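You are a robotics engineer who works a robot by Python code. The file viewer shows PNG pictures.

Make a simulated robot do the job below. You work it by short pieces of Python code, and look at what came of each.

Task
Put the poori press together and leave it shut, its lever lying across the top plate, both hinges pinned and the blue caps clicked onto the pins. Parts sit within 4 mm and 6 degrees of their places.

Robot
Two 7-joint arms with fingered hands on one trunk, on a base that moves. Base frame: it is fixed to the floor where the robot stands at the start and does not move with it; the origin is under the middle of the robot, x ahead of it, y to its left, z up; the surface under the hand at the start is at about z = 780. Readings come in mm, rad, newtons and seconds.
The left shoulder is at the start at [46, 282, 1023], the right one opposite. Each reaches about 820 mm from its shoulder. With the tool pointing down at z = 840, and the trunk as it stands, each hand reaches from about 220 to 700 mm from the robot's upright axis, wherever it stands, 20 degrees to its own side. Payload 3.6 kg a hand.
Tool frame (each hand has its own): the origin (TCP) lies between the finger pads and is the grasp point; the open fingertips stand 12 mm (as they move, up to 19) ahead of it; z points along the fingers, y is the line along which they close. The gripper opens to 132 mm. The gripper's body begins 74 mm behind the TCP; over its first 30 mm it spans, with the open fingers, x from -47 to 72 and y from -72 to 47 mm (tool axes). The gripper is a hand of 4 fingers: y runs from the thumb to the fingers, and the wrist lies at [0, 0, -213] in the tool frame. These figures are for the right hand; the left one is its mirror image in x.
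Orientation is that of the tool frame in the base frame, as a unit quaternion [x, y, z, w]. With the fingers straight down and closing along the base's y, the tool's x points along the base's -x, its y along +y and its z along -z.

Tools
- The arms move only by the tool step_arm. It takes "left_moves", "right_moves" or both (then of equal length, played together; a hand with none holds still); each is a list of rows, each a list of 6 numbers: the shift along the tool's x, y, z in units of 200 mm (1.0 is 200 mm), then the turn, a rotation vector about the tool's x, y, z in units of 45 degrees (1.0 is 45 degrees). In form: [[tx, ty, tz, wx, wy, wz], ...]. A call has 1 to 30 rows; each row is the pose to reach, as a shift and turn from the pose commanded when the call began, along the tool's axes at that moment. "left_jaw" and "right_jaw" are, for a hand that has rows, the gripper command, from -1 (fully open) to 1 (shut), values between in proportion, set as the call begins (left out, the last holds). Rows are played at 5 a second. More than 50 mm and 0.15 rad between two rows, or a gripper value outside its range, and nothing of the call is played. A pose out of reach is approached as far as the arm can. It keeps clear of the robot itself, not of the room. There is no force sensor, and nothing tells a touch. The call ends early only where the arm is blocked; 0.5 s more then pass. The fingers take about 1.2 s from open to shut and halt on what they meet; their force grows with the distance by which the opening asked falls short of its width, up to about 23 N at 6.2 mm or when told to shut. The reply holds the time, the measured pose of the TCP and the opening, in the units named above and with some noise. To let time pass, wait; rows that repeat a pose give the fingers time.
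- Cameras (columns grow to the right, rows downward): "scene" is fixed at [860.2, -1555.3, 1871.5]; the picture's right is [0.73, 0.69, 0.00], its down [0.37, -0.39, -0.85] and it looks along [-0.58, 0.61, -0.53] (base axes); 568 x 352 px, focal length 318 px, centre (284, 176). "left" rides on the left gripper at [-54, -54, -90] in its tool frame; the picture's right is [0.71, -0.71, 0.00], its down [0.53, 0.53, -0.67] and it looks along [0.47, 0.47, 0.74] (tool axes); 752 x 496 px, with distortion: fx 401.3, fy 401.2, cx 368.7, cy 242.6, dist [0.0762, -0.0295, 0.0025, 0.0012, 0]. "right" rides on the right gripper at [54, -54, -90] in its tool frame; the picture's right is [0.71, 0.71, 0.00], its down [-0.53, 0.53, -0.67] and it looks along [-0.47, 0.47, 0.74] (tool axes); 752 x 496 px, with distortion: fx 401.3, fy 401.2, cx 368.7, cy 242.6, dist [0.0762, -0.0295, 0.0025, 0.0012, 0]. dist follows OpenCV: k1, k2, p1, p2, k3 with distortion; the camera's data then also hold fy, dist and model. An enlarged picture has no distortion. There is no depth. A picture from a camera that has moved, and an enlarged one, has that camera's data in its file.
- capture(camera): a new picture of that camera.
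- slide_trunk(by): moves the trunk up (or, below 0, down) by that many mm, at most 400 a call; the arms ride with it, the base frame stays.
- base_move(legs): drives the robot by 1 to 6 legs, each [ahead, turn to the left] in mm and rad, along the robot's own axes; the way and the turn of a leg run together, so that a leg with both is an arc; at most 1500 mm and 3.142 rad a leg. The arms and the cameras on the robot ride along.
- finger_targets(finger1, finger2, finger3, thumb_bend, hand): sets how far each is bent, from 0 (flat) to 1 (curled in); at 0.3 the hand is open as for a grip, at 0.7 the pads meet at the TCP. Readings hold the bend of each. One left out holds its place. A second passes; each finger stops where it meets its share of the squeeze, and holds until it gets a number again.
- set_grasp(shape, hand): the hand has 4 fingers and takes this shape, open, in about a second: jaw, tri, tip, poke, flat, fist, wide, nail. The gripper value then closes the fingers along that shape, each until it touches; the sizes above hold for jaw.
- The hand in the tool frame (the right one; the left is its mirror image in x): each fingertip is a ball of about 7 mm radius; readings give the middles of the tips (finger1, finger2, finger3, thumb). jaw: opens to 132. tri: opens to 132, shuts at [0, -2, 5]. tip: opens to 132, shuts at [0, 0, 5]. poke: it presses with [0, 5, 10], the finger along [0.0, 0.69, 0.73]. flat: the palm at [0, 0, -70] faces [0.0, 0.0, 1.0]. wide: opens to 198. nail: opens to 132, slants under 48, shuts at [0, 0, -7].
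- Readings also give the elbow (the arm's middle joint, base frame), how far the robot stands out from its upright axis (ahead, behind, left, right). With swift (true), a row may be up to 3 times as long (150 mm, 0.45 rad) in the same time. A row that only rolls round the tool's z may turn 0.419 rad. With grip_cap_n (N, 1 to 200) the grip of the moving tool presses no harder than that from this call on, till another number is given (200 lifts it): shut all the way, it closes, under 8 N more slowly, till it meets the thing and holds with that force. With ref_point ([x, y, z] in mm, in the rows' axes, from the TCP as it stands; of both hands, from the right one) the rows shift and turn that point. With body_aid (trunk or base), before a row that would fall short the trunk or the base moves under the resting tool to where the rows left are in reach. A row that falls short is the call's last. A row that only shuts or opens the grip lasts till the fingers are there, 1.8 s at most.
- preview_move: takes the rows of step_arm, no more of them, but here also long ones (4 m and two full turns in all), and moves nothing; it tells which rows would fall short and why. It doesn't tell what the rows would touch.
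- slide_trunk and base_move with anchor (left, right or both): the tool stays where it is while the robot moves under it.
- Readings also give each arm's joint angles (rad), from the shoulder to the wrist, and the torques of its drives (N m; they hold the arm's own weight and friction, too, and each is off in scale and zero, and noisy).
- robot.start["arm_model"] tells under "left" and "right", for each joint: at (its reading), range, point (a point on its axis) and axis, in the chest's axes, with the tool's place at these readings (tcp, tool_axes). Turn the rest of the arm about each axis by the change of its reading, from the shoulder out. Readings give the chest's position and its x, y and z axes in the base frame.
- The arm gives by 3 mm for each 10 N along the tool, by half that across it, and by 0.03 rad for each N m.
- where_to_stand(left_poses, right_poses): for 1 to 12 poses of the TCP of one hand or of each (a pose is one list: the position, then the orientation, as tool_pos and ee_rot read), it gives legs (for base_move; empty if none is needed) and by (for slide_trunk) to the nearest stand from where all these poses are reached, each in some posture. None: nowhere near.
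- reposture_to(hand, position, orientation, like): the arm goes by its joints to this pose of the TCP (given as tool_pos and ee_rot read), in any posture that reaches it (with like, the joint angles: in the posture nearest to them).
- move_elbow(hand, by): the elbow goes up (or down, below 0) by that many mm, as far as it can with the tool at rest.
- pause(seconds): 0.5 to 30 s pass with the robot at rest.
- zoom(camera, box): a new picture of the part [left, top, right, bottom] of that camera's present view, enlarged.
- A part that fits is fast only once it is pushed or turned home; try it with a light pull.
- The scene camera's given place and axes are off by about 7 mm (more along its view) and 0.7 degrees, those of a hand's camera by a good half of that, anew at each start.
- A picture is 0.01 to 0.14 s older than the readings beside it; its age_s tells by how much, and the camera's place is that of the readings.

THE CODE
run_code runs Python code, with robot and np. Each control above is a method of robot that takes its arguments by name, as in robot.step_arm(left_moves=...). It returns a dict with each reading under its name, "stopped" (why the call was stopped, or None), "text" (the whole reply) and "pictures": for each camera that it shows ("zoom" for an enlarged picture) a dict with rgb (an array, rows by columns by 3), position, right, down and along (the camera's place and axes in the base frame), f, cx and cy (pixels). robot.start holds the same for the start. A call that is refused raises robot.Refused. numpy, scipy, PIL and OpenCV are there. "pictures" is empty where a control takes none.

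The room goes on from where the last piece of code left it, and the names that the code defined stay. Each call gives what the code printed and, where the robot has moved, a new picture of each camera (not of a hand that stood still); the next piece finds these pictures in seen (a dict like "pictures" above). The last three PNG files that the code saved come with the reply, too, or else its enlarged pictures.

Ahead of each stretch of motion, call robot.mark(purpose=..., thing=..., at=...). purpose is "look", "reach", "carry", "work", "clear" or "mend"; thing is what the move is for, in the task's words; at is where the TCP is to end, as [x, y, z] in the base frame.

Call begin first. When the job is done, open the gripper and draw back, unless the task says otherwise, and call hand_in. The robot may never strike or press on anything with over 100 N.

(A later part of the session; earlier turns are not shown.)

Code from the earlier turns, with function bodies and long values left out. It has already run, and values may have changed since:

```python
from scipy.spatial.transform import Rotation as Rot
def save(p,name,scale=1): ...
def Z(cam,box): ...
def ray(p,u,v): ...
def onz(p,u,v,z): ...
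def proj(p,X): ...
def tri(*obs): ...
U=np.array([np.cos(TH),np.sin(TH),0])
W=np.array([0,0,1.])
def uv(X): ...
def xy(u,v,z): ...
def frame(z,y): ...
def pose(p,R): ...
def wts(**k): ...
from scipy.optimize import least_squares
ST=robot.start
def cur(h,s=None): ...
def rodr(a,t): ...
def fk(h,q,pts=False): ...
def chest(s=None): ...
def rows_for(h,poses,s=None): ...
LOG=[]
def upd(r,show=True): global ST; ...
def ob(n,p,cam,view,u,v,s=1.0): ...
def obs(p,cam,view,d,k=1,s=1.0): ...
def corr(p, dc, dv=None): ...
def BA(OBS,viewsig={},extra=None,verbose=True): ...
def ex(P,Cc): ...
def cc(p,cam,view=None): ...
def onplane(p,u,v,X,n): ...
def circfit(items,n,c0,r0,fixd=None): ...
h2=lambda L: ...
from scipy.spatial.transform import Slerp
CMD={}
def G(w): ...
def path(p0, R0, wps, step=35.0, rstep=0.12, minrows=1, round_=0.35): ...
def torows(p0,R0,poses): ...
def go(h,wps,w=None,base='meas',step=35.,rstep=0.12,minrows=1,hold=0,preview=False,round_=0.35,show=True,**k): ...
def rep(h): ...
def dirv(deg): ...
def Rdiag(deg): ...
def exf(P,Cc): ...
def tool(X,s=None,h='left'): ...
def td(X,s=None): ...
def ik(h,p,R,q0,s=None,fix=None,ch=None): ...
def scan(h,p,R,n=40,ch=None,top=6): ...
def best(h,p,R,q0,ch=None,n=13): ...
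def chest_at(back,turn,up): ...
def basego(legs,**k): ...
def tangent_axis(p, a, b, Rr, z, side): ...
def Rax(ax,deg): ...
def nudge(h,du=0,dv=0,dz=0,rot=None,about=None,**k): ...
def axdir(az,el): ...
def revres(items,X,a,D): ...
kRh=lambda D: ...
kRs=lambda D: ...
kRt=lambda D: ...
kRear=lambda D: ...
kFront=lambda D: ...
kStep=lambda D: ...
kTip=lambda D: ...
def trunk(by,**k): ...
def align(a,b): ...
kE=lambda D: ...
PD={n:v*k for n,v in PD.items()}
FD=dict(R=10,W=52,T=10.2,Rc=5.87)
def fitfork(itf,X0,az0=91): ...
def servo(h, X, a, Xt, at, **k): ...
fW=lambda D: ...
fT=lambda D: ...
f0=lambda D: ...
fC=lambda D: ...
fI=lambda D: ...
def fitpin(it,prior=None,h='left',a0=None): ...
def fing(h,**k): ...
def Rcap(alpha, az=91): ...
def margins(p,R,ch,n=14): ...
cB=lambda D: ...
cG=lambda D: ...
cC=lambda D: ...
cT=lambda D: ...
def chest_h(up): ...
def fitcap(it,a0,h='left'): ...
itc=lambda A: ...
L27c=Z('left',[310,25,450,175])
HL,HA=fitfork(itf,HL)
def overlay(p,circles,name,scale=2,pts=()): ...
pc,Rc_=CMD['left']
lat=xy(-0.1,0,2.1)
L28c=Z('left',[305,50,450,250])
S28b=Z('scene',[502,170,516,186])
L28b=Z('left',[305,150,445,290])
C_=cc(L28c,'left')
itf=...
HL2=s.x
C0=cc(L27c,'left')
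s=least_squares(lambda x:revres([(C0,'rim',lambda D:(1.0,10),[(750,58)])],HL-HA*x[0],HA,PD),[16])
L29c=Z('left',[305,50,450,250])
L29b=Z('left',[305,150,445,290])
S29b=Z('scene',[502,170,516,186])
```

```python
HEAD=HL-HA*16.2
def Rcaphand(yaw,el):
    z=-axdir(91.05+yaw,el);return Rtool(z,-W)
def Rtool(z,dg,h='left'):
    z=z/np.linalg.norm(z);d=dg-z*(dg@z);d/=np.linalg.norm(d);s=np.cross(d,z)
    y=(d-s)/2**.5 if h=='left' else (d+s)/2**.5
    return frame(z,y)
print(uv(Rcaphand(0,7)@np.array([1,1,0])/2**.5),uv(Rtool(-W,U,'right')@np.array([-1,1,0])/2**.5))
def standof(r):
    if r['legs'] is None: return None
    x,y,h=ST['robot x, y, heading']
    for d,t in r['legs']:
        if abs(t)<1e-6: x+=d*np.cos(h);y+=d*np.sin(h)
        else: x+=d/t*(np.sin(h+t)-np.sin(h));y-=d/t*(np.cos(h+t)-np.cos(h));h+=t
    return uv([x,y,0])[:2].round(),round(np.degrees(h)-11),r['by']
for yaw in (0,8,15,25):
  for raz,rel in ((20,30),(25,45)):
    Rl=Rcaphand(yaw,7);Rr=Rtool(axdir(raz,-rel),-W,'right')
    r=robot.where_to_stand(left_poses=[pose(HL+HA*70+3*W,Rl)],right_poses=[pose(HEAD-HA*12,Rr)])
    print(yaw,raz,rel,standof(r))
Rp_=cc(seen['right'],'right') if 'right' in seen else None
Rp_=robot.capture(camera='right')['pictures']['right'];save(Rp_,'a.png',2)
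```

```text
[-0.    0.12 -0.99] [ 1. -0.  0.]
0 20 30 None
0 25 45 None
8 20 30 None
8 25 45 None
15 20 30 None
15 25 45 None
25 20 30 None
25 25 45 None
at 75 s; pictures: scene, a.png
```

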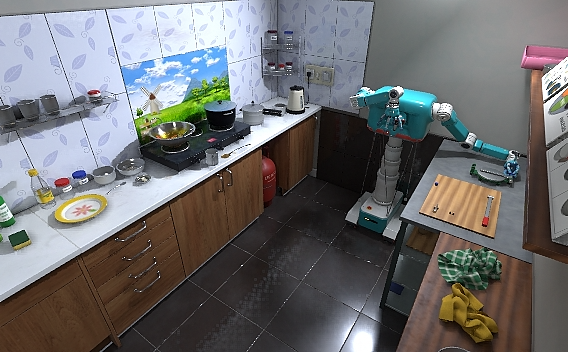

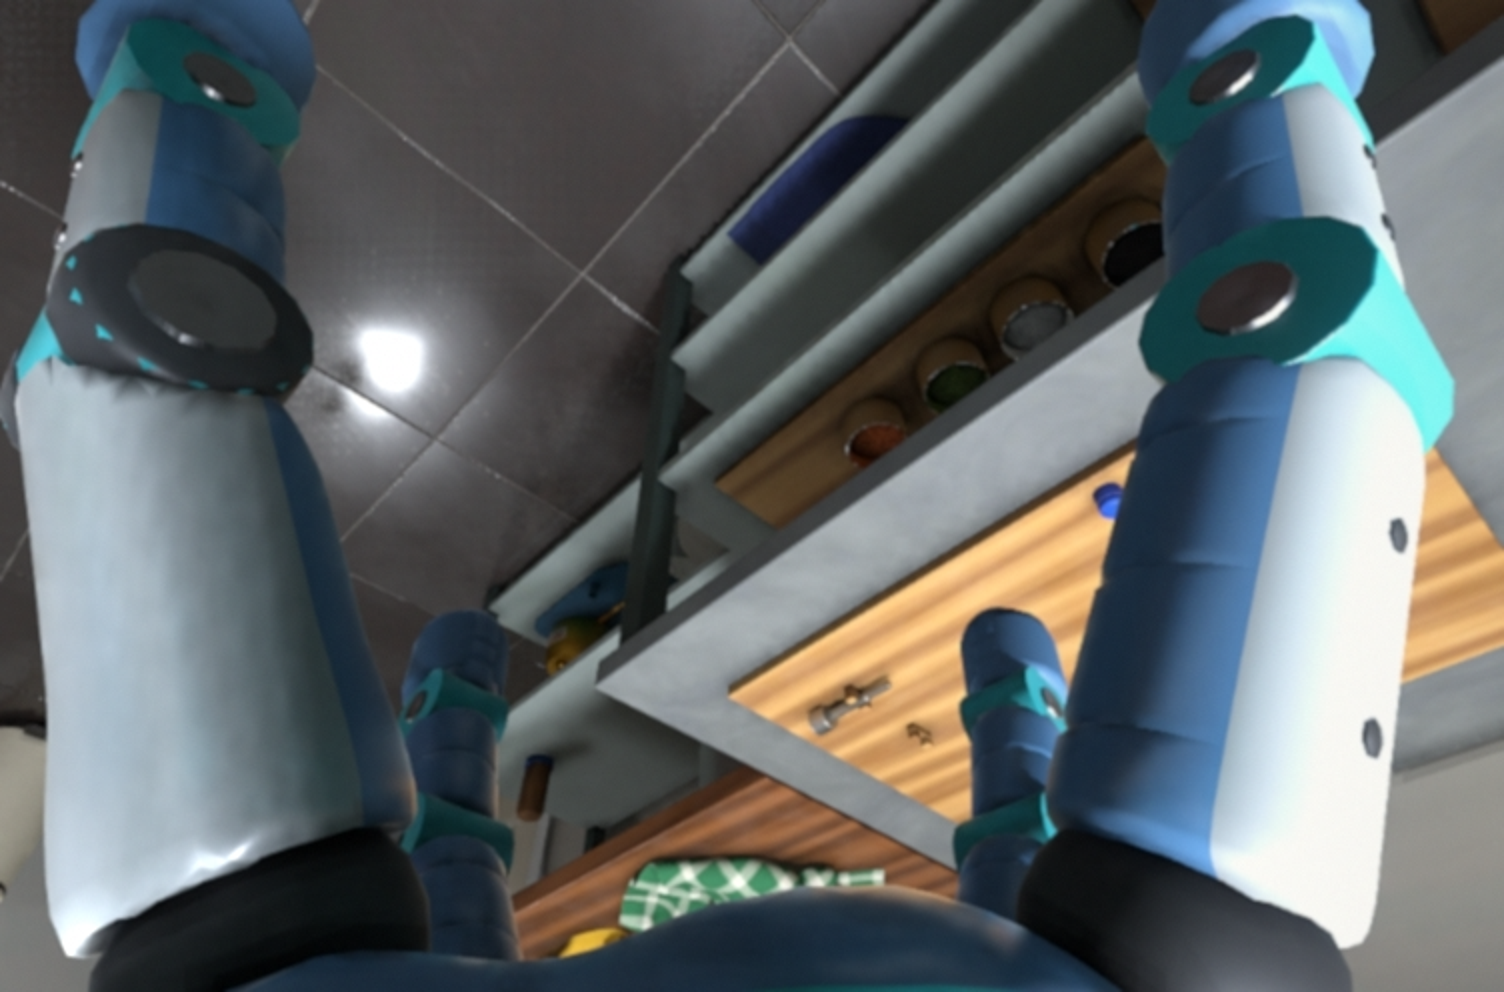

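```python
A=cc(Rp_,'right')
tc=onz(A,597/2,687/2,779);print('table corner',uv(tc),'edge',uv(onz(A,1150/2,300/2,779)))
print('leg foot',uv(onz(A,678/2,258/2,0)))
for n,(u,v) in dict(sh1=(683,271),sh2=(672,357),sh3=(660,478)).items():
    print(n,[uv(onplane(A,u/2,v/2,xy(uu,0,0),U)).round().tolist() for uu in (370,385,400)])
for n,(u,v) in dict(sh1=(975,0),sh2=(1075,0),sh3=(1135,78)).items():
    print(n,[uv(onplane(A,u/2,v/2,xy(uu,0,0),U)).round().tolist() for uu in (370,385,400)])
# how close where_to_stand lets the base come, facing the table
for uu in (560,620,680,720,760):
    r=robot.where_to_stand(left_poses=[pose(xy(uu,700,830),Rdiag(0))],right_poses=[pose(xy(uu,140,830),Rdiag(0))]);print(uu,standof(r))
for uu in (700,740,780,820):
    r=robot.where_to_stand(left_poses=[pose(xy(uu,520,824),Rcaphand(0,7))],right_poses=[pose(xy(uu,420,824),Rtool(axdir(25,-40),-W,'right'))]);print('both',uu,standof(r))
```

```text
table corner [ 348.72 -218.39  779.  ] edge [357.65 272.61 779.  ]
leg foot [ 363.52 -194.19    0.  ]
sh1 [[370.0, -187.0, 46.0], [385.0, -208.0, -7.0], [400.0, -230.0, -59.0]]
sh2 [[370.0, -192.0, 279.0], [385.0, -214.0, 237.0], [400.0, -236.0, 196.0]]
sh3 [[370.0, -190.0, 521.0], [385.0, -212.0, 490.0], [400.0, -234.0, 460.0]]
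sh1 [[370.0, 314.0, 162.0], [385.0, 315.0, 115.0], [400.0, 317.0, 68.0]]
sh2 [[370.0, 364.0, 363.0], [385.0, 368.0, 326.0], [400.0, 372.0, 288.0]]
sh3 [[370.0, 347.0, 548.0], [385.0, 350.0, 519.0], [400.0, 353.0, 490.0]]
560 (array([ 66., 567.]), -2, -100.0)
620 (array([ 63., 492.]), -2, -200.0)
680 (array([ 60., 417.]), -2, -200.0)
720 None
760 None
both 700 (array([ 63., 492.]), -2, -300.0)
both 740 None
both 780 None
both 820 None
at 75 s; pictures: scene
```

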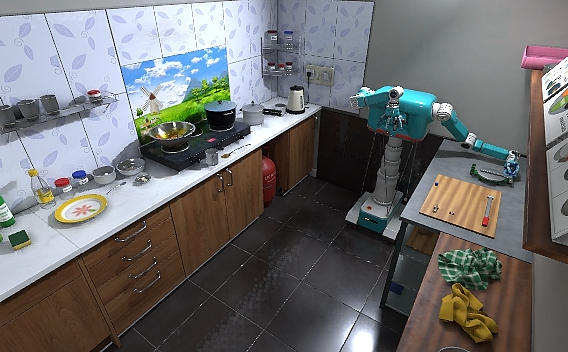

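```python
pc,Rc_=CMD['left'];lat=xy(-0.8,0,-0.1)
r=go('left',[(pc+lat-HA*0.5,Rc_),(pc+lat-HA*5.0,Rc_)],base='cmd',step=1.5,round_=0.1)
L30c=Z('left',[305,50,450,250]);L30b=Z('left',[305,150,445,290]);L30d=Z('left',[320,45,440,185])
save(L30c,'a.png',2);save(L30b,'b.png',2)
```

```text
t 76.1 stopped None left uv [830.56 518.34 824.5 ] z [0.03, -0.992, -0.119] y [0.701, 0.106, -0.706] w 14.6 bend [0.67, 0.66, 0.66, 0.66]
  err [-1.38  2.05  0.04] [0.4  0.19 0.42]
  tips [[-11.0, 0.5, 4.8], [-0.1, 14.5, 4.1], [15.0, -0.3, 3.5], [0.3, -12.5, 4.5]] 
  q [-0.463, 0.572, 1.339, 1.004, -1.073, 1.454, -2.398] tq [-5.07, 11.71, 2.08, 3.45, 0.51, 0.22, 0.04] elbow [537.13 736.65 890.7 ] chest [  66.45  632.75 1102.9 ]
at 76 s; pictures: scene, left, a.png, b.png
```

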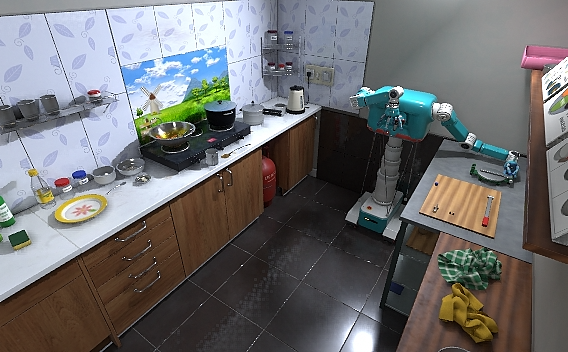

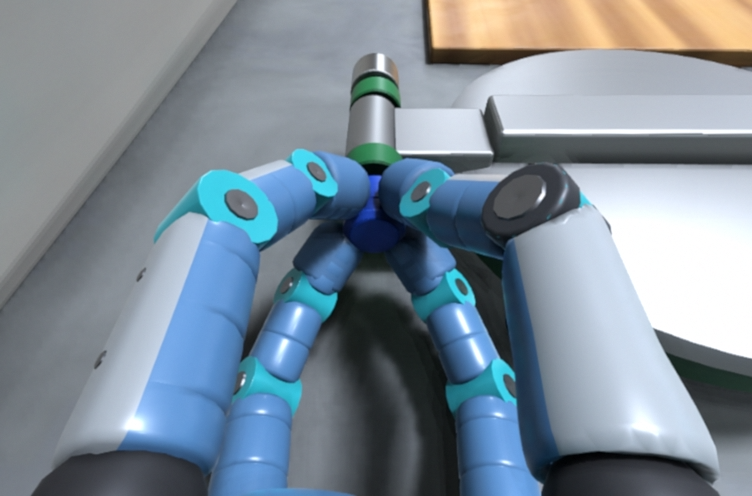

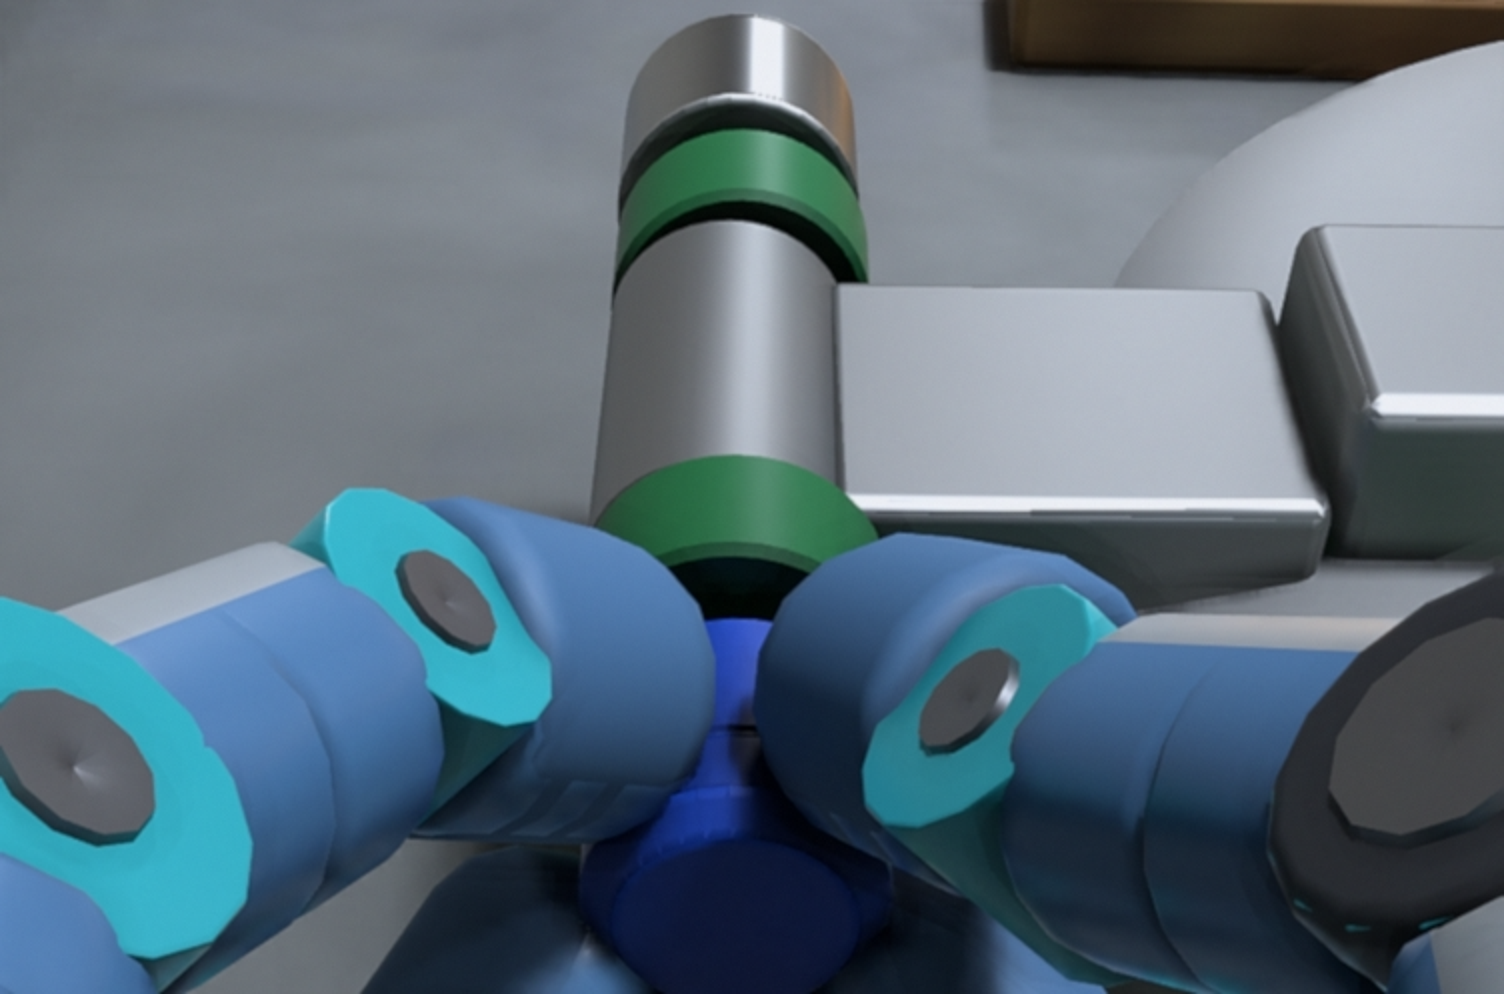

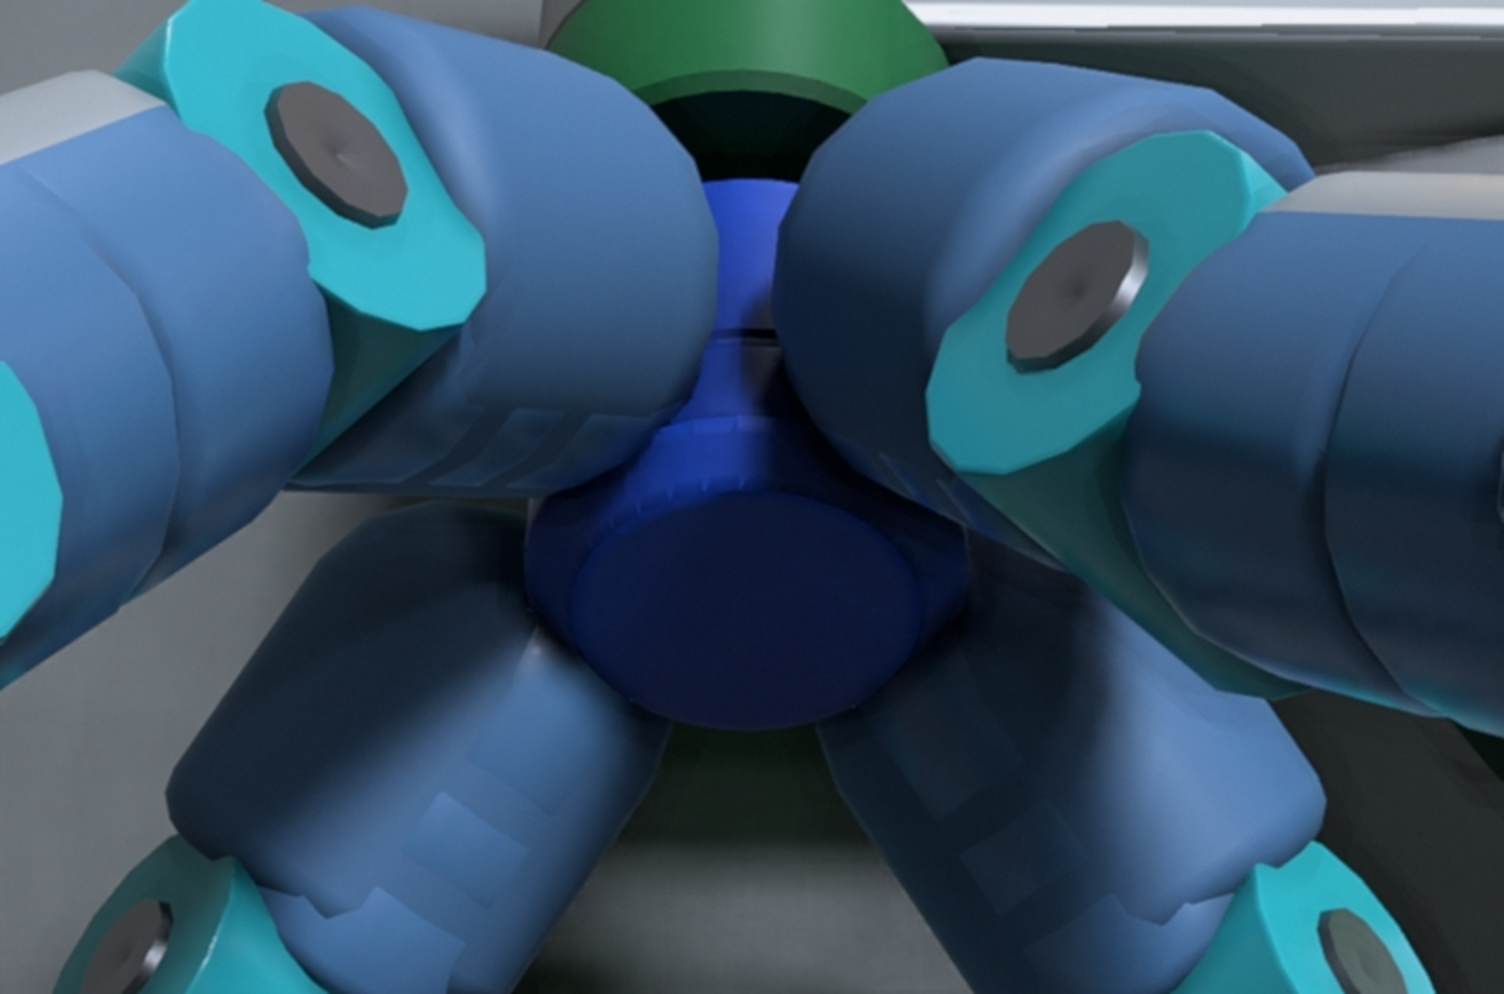

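```python
def state(p,sides,rows,headrow,headfront,tcp):
    C_=cc(p,'left')
    itf=[(C_,'side',kE,sides)]+[(C_,'rim',k_,[pt]) for k_,pt in zip((f0,fT,fI,fW),rows)]
    s=least_squares(lambda x:revres(itf,x,HA,FD),HL);H=s.x
    s2=least_squares(lambda x:revres([(C_,'rim',lambda D:(1.0,10),[headrow])],H-HA*x[0]-0.7*W,HA,PD),[16])
    d=tcp-H;print('tcp along %.2f'%(d@HA),'lat',uv(d-HA*(d@HA)),'head rear %.2f'%s2.x[0],'res',np.abs(s.fun).max().round(2))
tc=[np.array(l['left_tool_pos']) for l in LOG[-4:]]
state(L27c,[(583,320),(897,315)],[(742,148),(740,212),(738,503),(736,596)],(750,58),None,tc[0])
state(L28c,[(627,270),(877,265)],[(752,125),(750,185),(748,447),(747,532)],(757,31),None,tc[1])
state(L29c,[(637,245),(883,240)],[(760,102),(759,161),(758,414),(757,498)],(764,12),None,tc[2])
state(L30c,[(616,275),(868,270)],[(742,129),(741,189),(738,455),(737,543)],(744,14),None,tc[3])
```

```text
tcp along 93.07 lat [1.65 0.03 1.55] head rear 15.60 res 0.06
tcp along 73.25 lat [1.42 0.03 4.1 ] head rear 18.38 res 0.17
tcp along 75.31 lat [2.34 0.04 2.92] head rear 18.20 res 0.2
tcp along 69.94 lat [1.32 0.02 2.  ] head rear 22.05 res 0.2
at 76 s; pictures: none, as the robot has not moved
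```

```python
B=cc(L30b,'left')
it=[(B,'rim',cB,[(752,178)]),(B,'rim',cG,[(750,334)]),(B,'rim',cC,[(749,417)]),(B,'rim',lambda D:(D['H'],D['Rt']+0.3),[(571,608),(921,610),(746,490),(746,731)]),(B,'side',kE,[(525,568),(969,568)])]
X,a=fitcap(it,HA)
p_,R_=cur('left');mT=R_.T@(X-p_);caT=R_.T@a
Rd_=Rcap(5);Rd_=align(Rd_@caT,W)@Rd_
spot=xy(500,280,790.7);dn=spot+W*14-Rd_@mT
robot.mark(purpose='mend',thing='blue cap',at=[float(x) for x in dn-W*14])
pc,Rc_=CMD['left']
r=go('left',[(pc+HA*14,Rc_)],base='cmd',step=7)
p_,R_=cur('left');Rm=Slerp([0,1],Rot.from_matrix([R_,Rd_]))
wp=[(p_+xy(-25,10,75),Rm(0.08).as_matrix()),(dn+xy(70,60,85),Rm(0.85).as_matrix()),(dn+W*25,Rd_),(dn,Rd_)]
go('left',wp+[(dn-W*15,Rd_)],step=36,rstep=0.12,preview=True)
r=go('left',wp,step=36,rstep=0.12)
L31b=Z('left',[305,150,445,290]);save(L31b,'b.png',2)
```

```text
mouth [829.14 504.17 821.28] axis [-0.024, 0.999, 0.022] in hand [ 1.53  1.85 14.41] [ 5.57 -0.4 ] res 0.18
t 77.2 stopped None left uv [830.57 532.5  824.6 ] z [0.03, -0.992, -0.119] y [0.701, 0.106, -0.706] w 15.3 bend [0.67, 0.66, 0.66, 0.66]
  err [-1.12  2.21  0.14] [0.4  0.19 0.42]
  tips [[-11.8, -0.4, 4.8], [-0.1, 14.5, 4.1], [14.4, 0.3, 4.2], [-0.1, -11.4, 5.1]] 
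  q [-0.48, 0.578, 1.351, 0.977, -1.059, 1.482, -2.416] tq [-6.09, 11.74, 2.22, 3.73, 0.58, 0.02, 0.09] elbow [538.61 745.32 897.5 ] chest [  66.53  632.63 1102.9 ]
20 rows: every row is in reach
left fingertips at the last pose, as now bent (base frame): [[449.0, 363.0, 799.0], [446.0, 382.0, 801.0], [427.0, 378.0, 801.0], [432.0, 360.0, 799.0]]
t 82.4 stopped None left uv [502.79 279.6  821.1 ] z [0.01, 0.096, -0.995] y [0.693, 0.717, 0.076] w 14.3 bend [0.67, 0.66, 0.66, 0.66]
  err [0.99 2.49 2.2 ] [-0.04 -0.25  0.06]
  tips [[-10.9, 0.1, 5.0], [-0.1, 14.5, 4.1], [14.4, 0.3, 4.2], [-0.5, -11.3, 5.5]] 
  q [-0.99, 2.435, 0.405, 1.895, -1.065, 0.757, -0.339] tq [8.71, 2.5, 2.3, -2.24, -0.13, 0.11, 0.04] elbow [ 562.53  438.62 1251.1 ] chest [  66.62  632.   1102.6 ]
at 82 s; pictures: scene, left, b.png
```

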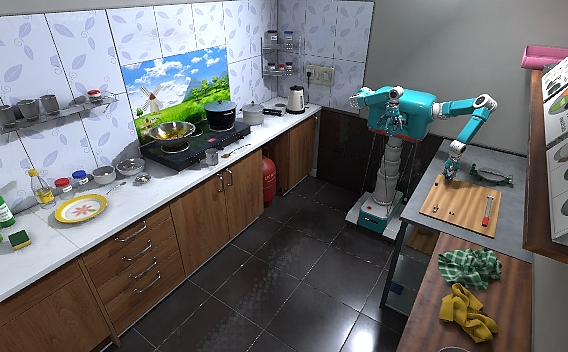

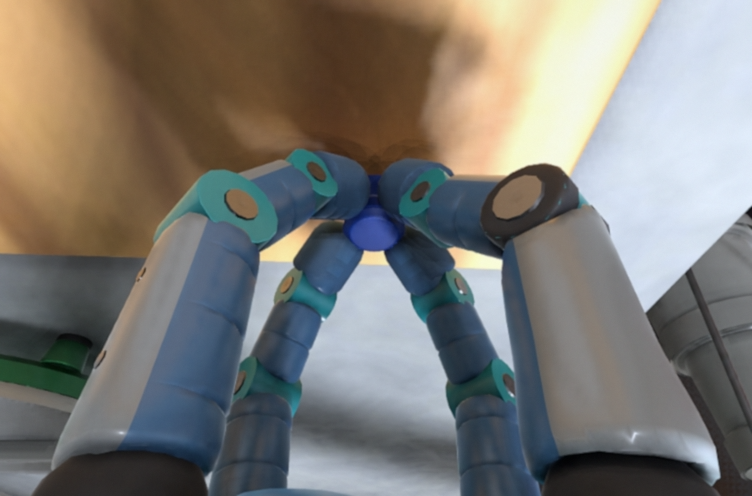

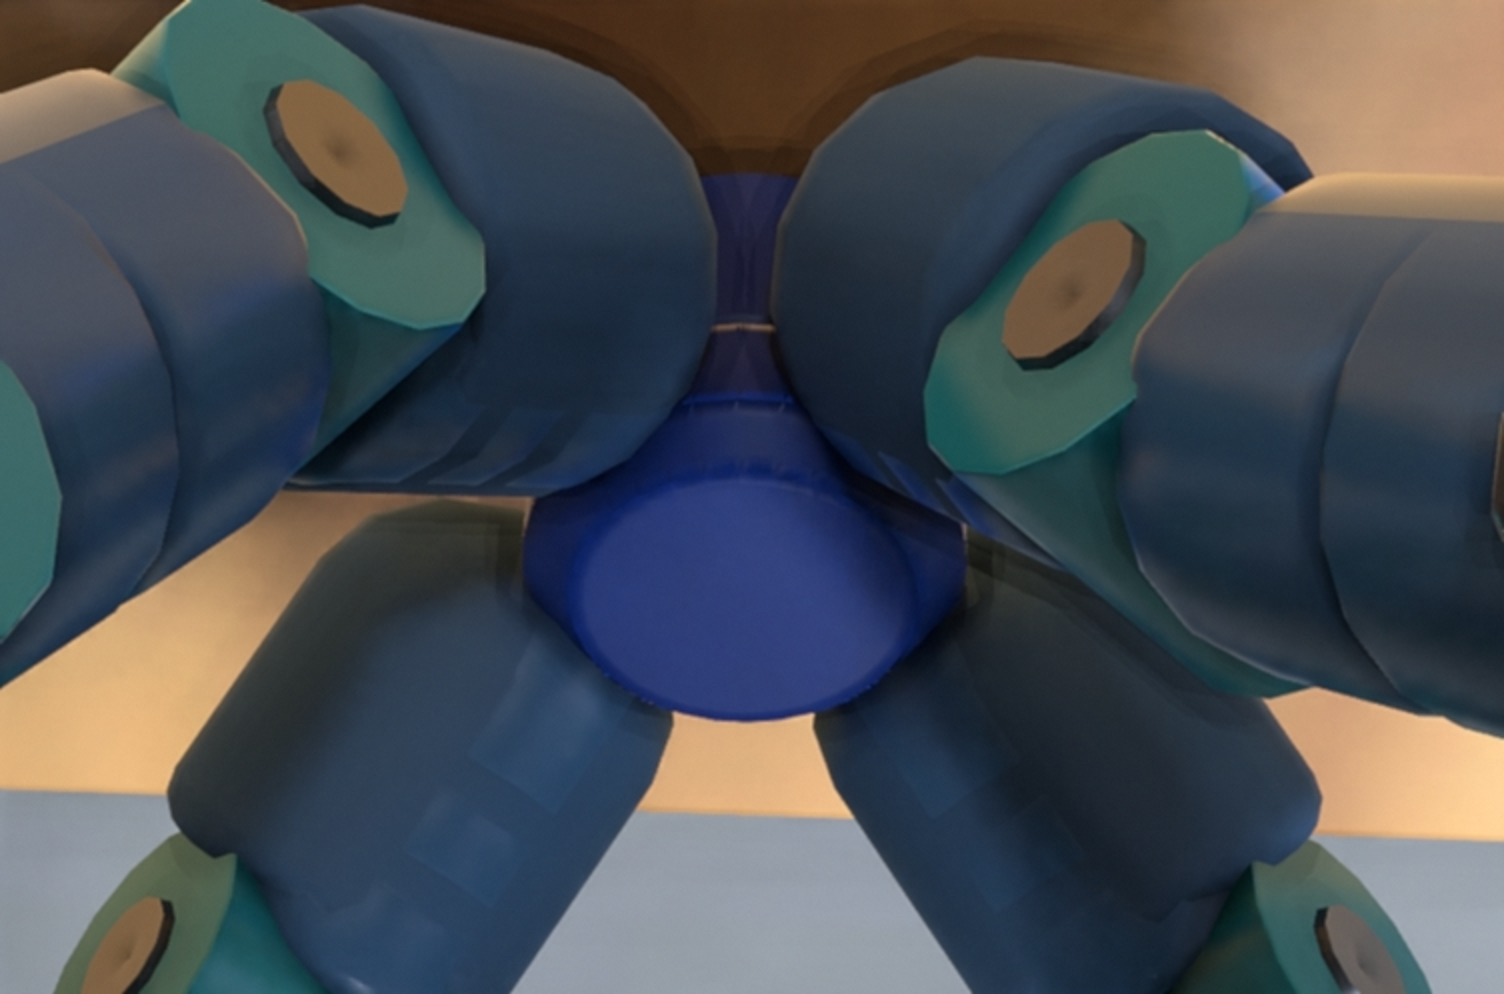

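```python
B=cc(L31b,'left')
it=[(B,'rim',cB,[(750,173)]),(B,'rim',cG,[(745,322)]),(B,'rim',cC,[(743,395)]),(B,'rim',cT,[(580,596),(913,598),(744,477),(745,714)]),(B,'side',kE,[(523,560),(967,560)])]
X,a=fitcap(it,W)
r=servo('left',X,a,np.r_[X[:2],791.3],W,step=5)
pc,Rc_=CMD['left']
robot.mark(purpose='clear',thing='blue cap',at=[float(x) for x in pc+W*45])
r=go('left',[(pc+W*0.5,Rc_)],w=40,base='cmd',hold=2)
L32b=Z('left',[305,150,445,290]);save(L32b,'b.png',2)
```

```text
mouth [501.65 282.59 803.98] axis [-0.021, -0.036, 0.999] in hand [ 1.35  1.27 17.31] [3.46 0.61] res 0.13
shift [  0.37   0.62 -12.61] turn [-2.08  1.23  0.  ]
t 83.7 stopped None left uv [502.09 278.62 808.5 ] z [-0.011, 0.057, -0.998] y [0.698, 0.715, 0.034] w 14.9 bend [0.68, 0.66, 0.66, 0.66]
  err [-0.08  0.88  2.21] [-0.2  -0.3  -0.22]
  tips [[-10.9, 0.1, 5.0], [-0.1, 14.5, 4.1], [14.4, 0.3, 4.2], [-0.1, -11.3, 3.7]] 
  q [-1.023, 2.429, 0.403, 1.904, -1.091, 0.681, -0.332] tq [7.68, 2.51, 1.96, -1.41, -0.04, -0.12, 0.05] elbow [ 565.03  439.46 1246.4 ] chest [  66.34  632.16 1102.7 ]
t 85.3 stopped None left uv [501.81 279.79 806.6 ] z [-0.012, 0.058, -0.998] y [0.695, 0.718, 0.033] w 38.5 bend [0.58, 0.58, 0.58, 0.59]
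  err [-0.36  2.06 -0.19] [-0.14 -0.21  0.01]
  tips [[-26.5, 0.5, 5.0], [0.3, 26.9, 5.1], [27.0, 0.0, 5.5], [-0.1, -25.9, 5.1]] 
  q [-1.028, 2.431, 0.403, 1.904, -1.089, 0.677, -0.332] tq [8.85, 2.22, 2.3, -2.12, -0.14, 0.08, 0.04] elbow [ 564.57  438.12 1247.5 ] chest [  66.6  631.9 1102.6]
at 85 s; pictures: scene, left, b.png
```

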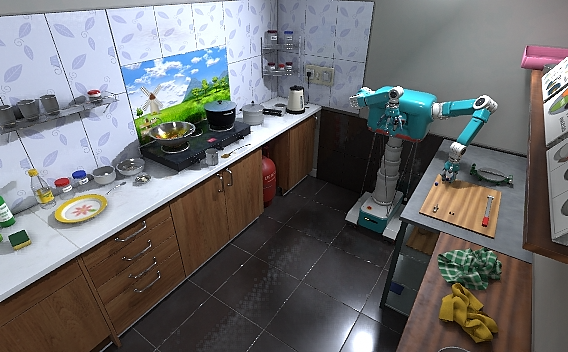

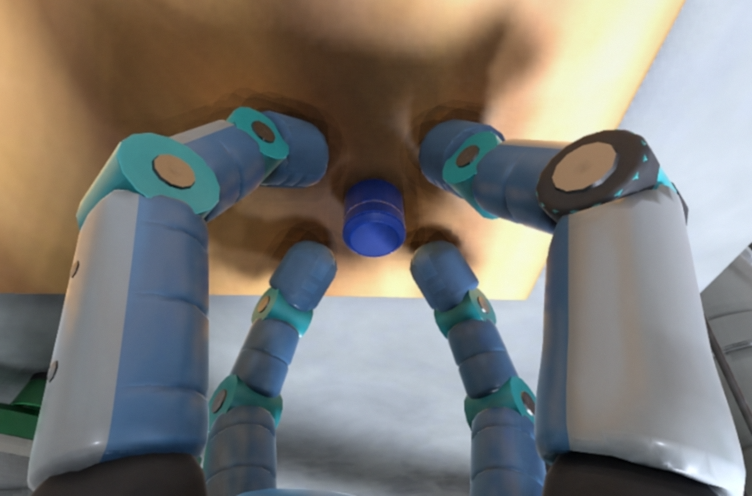

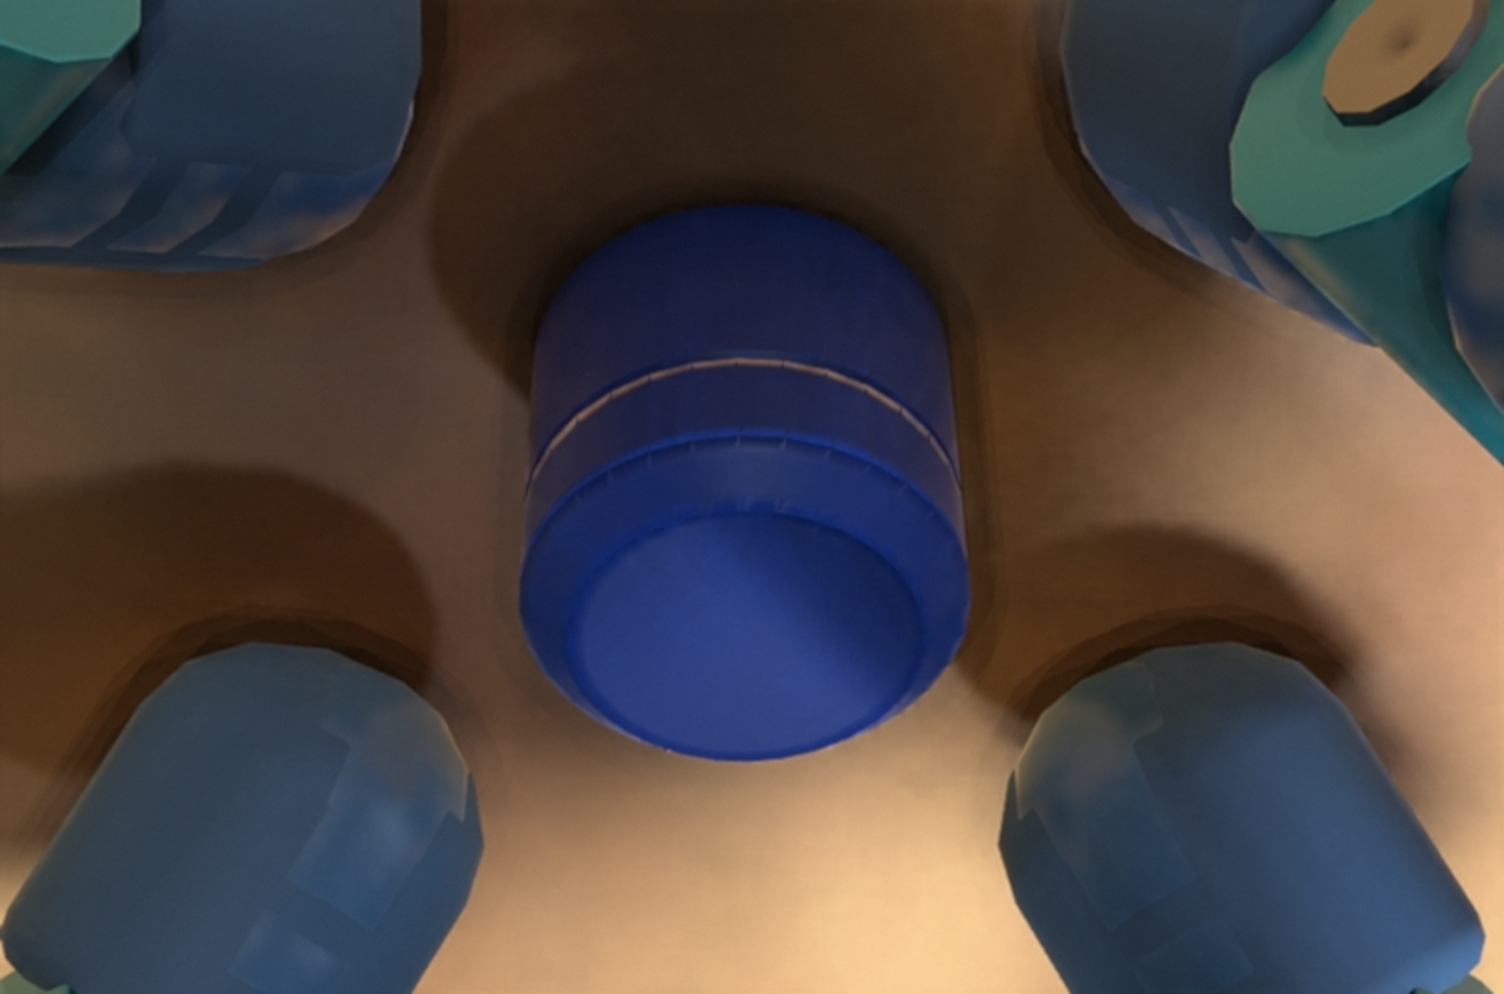

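```python
pc,Rc_=CMD['left'];Rl=Rdiag(87.6)
robot.mark(purpose='reach',thing='lever',at=[float(x) for x in xy(732,60,806)])
r=go('left',[(pc+W*45,Rc_),(xy(738,210,868),Rl)],w=54,base='cmd',step=34)
r=basego([[150,0]]);rep('left')
```

```text
11 rows: left hand would fall short: row 10, 11 (row 10: joint 1, 2 at its end (1 is at the shoulder); short by 18.0 mm and 0.0 rad; another posture of the arm reaches the last pose; with body_aid the robot looks for a place from which the rows are in reach)
left fingertips at the last pose, as now bent (base frame): [[704.0, 333.0, 864.0], [699.0, 370.0, 864.0], [661.0, 364.0, 864.0], [667.0, 327.0, 864.0]]
base [-33.7, 494.3, -1.412] [ 61.24 491.65   0.  ] -91.90164067247224 None
t 87.2 stopped None left uv [495.04 131.25 808.4 ] z [-0.013, 0.057, -0.998] y [0.693, 0.72, 0.031] w 38.6 bend [0.58, 0.58, 0.58, 0.59]
  err [-2.1   0.49  1.61] [-0.25 -0.16 -0.25]
  tips [[-26.5, 0.5, 5.0], [0.3, 26.9, 5.1], [27.0, 0.0, 5.5], [-0.1, -25.9, 5.1]] 
  q [-1.026, 2.431, 0.405, 1.904, -1.087, 0.679, -0.332] tq [8.13, 2.94, 2.22, -2.1, -0.2, -0.02, 0.06] elbow [ 560.55  290.07 1247.8 ] chest [  60.3   483.68 1103.2 ]
at 87 s; pictures: scene, right, left
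```

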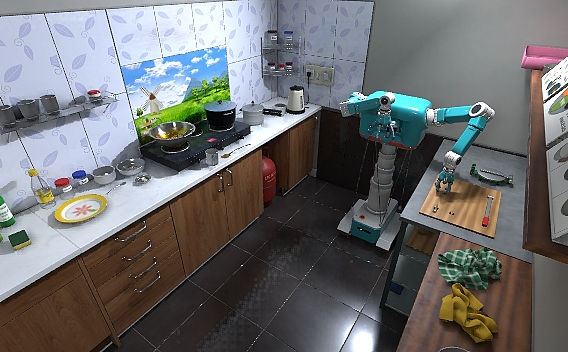

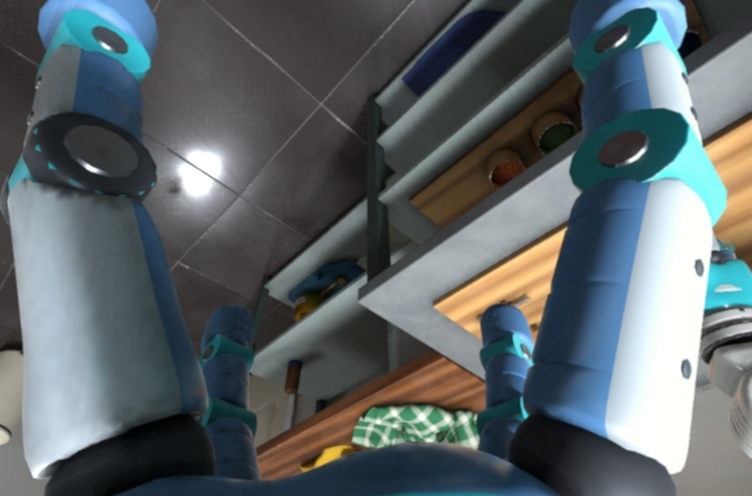

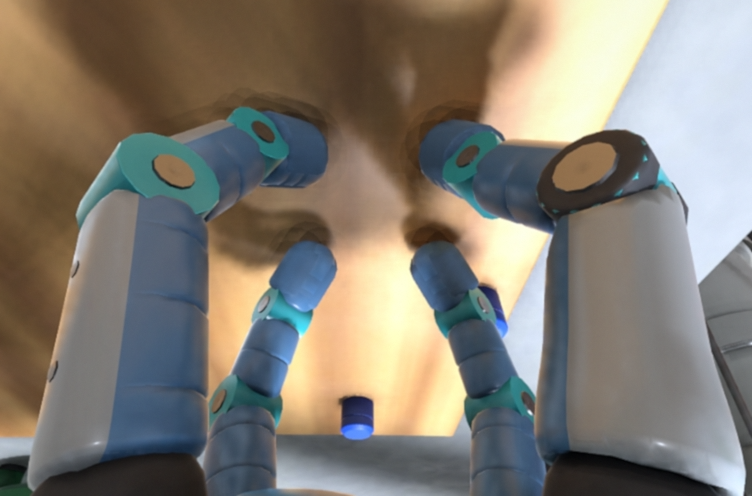

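```python
_go=go
def go(h,wps,preview=False,**k):
    r=_go(h,wps,preview=preview,**k)
    if r is None and not preview: raise RuntimeError('not in reach, nothing moved')
    return r
qn=np.array(ST['left_joint angles']);c,C=chest();p_,R_=cur('left')
lh=xy(732,60,868)
print('same family',best('left',lh,Rl,qn),best('left',lh-W*62,Rl,qn,ch=chest_h(-62)))
m,q1,e=best('left',lh,Rl,np.array([0.95,1.55,-1,0.94,-1.39,1.46,-1.04]));print(m,q1,e)
for up in (30,60):
    q0,e=ik('left',p_+W*up,R_,qn)
    print(up,[uv(c+C@fk('left',q0+(q1-q0)*t)[0]).round().tolist() for t in np.linspace(0,1,9)])
for mid in (xy(600,200,900),xy(650,300,920),xy(560,100,940)):
    go('left',[(p_+W*45,R_),(mid,Rl),(lh,Rl),(lh-W*62,Rl)],step=40,preview=True)
```

```text
same family (np.float64(-18.442168209465972), array([-1.15,  2.54, -0.  ,  1.08, -0.11,  0.9 , -1.53]), None) (np.float64(-9.860572375581677), array([-1.15,  2.54, -0.  ,  1.03, -0.08,  0.94, -1.56]), None)
0.6208562939712159 [ 0.85  1.57 -1.02  1.07 -1.37  1.39 -1.09] [ 632.  327. 1128.]
30 [[495.0, 131.0, 838.0], [572.0, 106.0, 879.0], [639.0, 100.0, 910.0], [692.0, 105.0, 925.0], [729.0, 112.0, 922.0], [749.0, 114.0, 907.0], [754.0, 106.0, 888.0], [747.0, 87.0, 872.0], [732.0, 60.0, 868.0]]
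60 [[495.0, 131.0, 868.0], [565.0, 110.0, 899.0], [627.0, 104.0, 920.0], [677.0, 106.0, 927.0], [712.0, 110.0, 921.0], [734.0, 109.0, 905.0], [742.0, 100.0, 887.0], [740.0, 84.0, 873.0], [732.0, 60.0, 868.0]]
14 rows: every row is in reach
left fingertips at the last pose, as now bent (base frame): [[728.0, 183.0, 799.0], [724.0, 220.0, 799.0], [686.0, 214.0, 799.0], [692.0, 177.0, 799.0]]
18 rows: every row is in reach
left fingertips at the last pose, as now bent (base frame): [[728.0, 183.0, 799.0], [724.0, 220.0, 799.0], [686.0, 214.0, 799.0], [692.0, 177.0, 799.0]]
13 rows: left hand would fall short: row 10, 11, 12, 13 (row 10: joint 1, 2 at its end (1 is at the shoulder); short by 8.0 mm and 0.0 rad; another posture of the arm reaches the last pose; with body_aid the robot looks for a place from which the rows are in reach)
left fingertips at the last pose, as now bent (base frame): [[728.0, 183.0, 799.0], [724.0, 220.0, 799.0], [686.0, 214.0, 799.0], [692.0, 177.0, 799.0]]
at 87 s; pictures: scene
```

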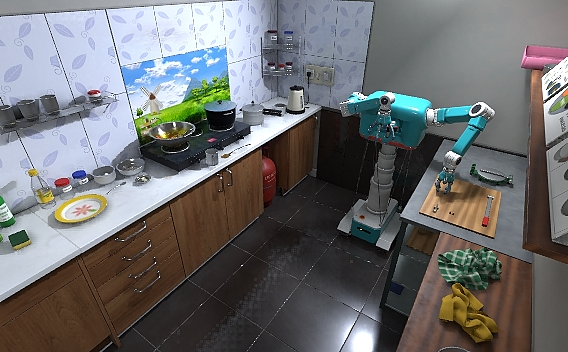

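```python
r=go('left',[(p_+W*45,R_),(xy(600,200,900),Rl),(lh,Rl)],w=54,step=36)
L33=None
```

```text
t 91.0 stopped None left uv [730.82  58.12 866.1 ] z [-0.002, 0.001, -1.0] y [0.737, 0.676, -0.001] w 52.5 bend [0.54, 0.54, 0.54, 0.54]
  err [-1.18 -1.88 -1.9 ] [ 0.06  0.1  -0.07]
  tips [[-34.4, -0.1, 4.5], [-0.4, 34.6, 5.2], [34.0, 0.2, 5.3], [-0.1, -33.1, 6.6]] 
  q [0.567, 1.414, -0.389, 1.051, -1.712, 1.609, -1.082] tq [8.98, 13.67, 3.81, 0.02, -0.2, 0.11, 0.03] elbow [ 632.38  327.35 1076.1 ] chest [  59.92  484.37 1099.6 ]
at 91 s; pictures: scene, left
```

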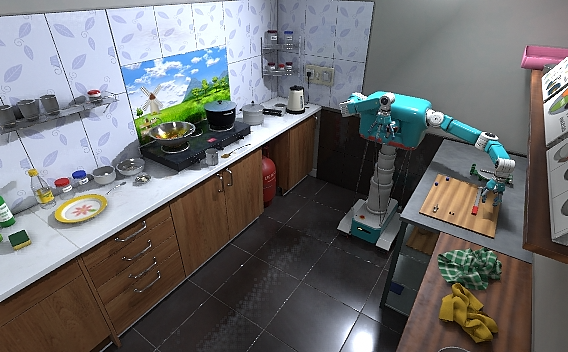

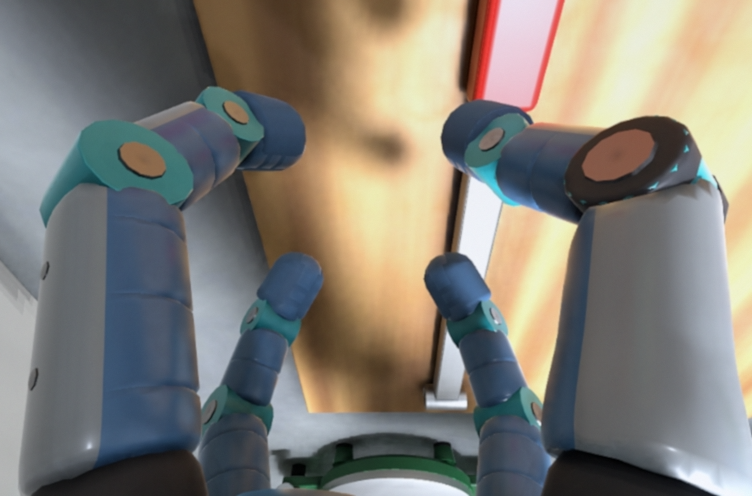

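```python
L33=seen['left'];ST33=ST
S33=Z('scene',[410,150,530,245]);save(S33,'a.png',2)
L33a=Z('left',[400,330,520,430]);L33b=Z('left',[420,0,600,280]);save(L33a,'b.png',2);save(L33b,'c.png',2)
print(r['text'][:600])
```

```text
time: 91.0
left_tool_pos: [706.3, 196.5, 866.1]
left_ee_rot: [0.313, 0.95, 0.0, -0.001]
left_grip_width: 52.5
left_shape: jaw
left_bend: [0.54, 0.54, 0.54, 0.54]
left_fingertips: [[-34.4, -0.1, 4.5], [-0.4, 34.6, 5.2], [34.0, 0.2, 5.3], [-0.1, -33.1, 6.6]]
left_joint angles: [0.567, 1.414, -0.389, 1.051, -1.712, 1.609, -1.082]
left_joint torques: [8.98, 13.67, 3.81, 0.02, -0.2, 0.11, 0.03]
left_elbow: [558.3, 442.0, 1076.1]
right_tool_pos: [76.4, 94.0, 1081.6]
right_ee_rot: [0.65, 0.76, 0.001, 0.0]
right_grip_width: 132.0
right_shape: jaw
right_bend: [0.3, 0.3, 0.3, 0.3]
right_fingertips: [[71
at 91 s; pictures: a.png, b.png, c.png
```

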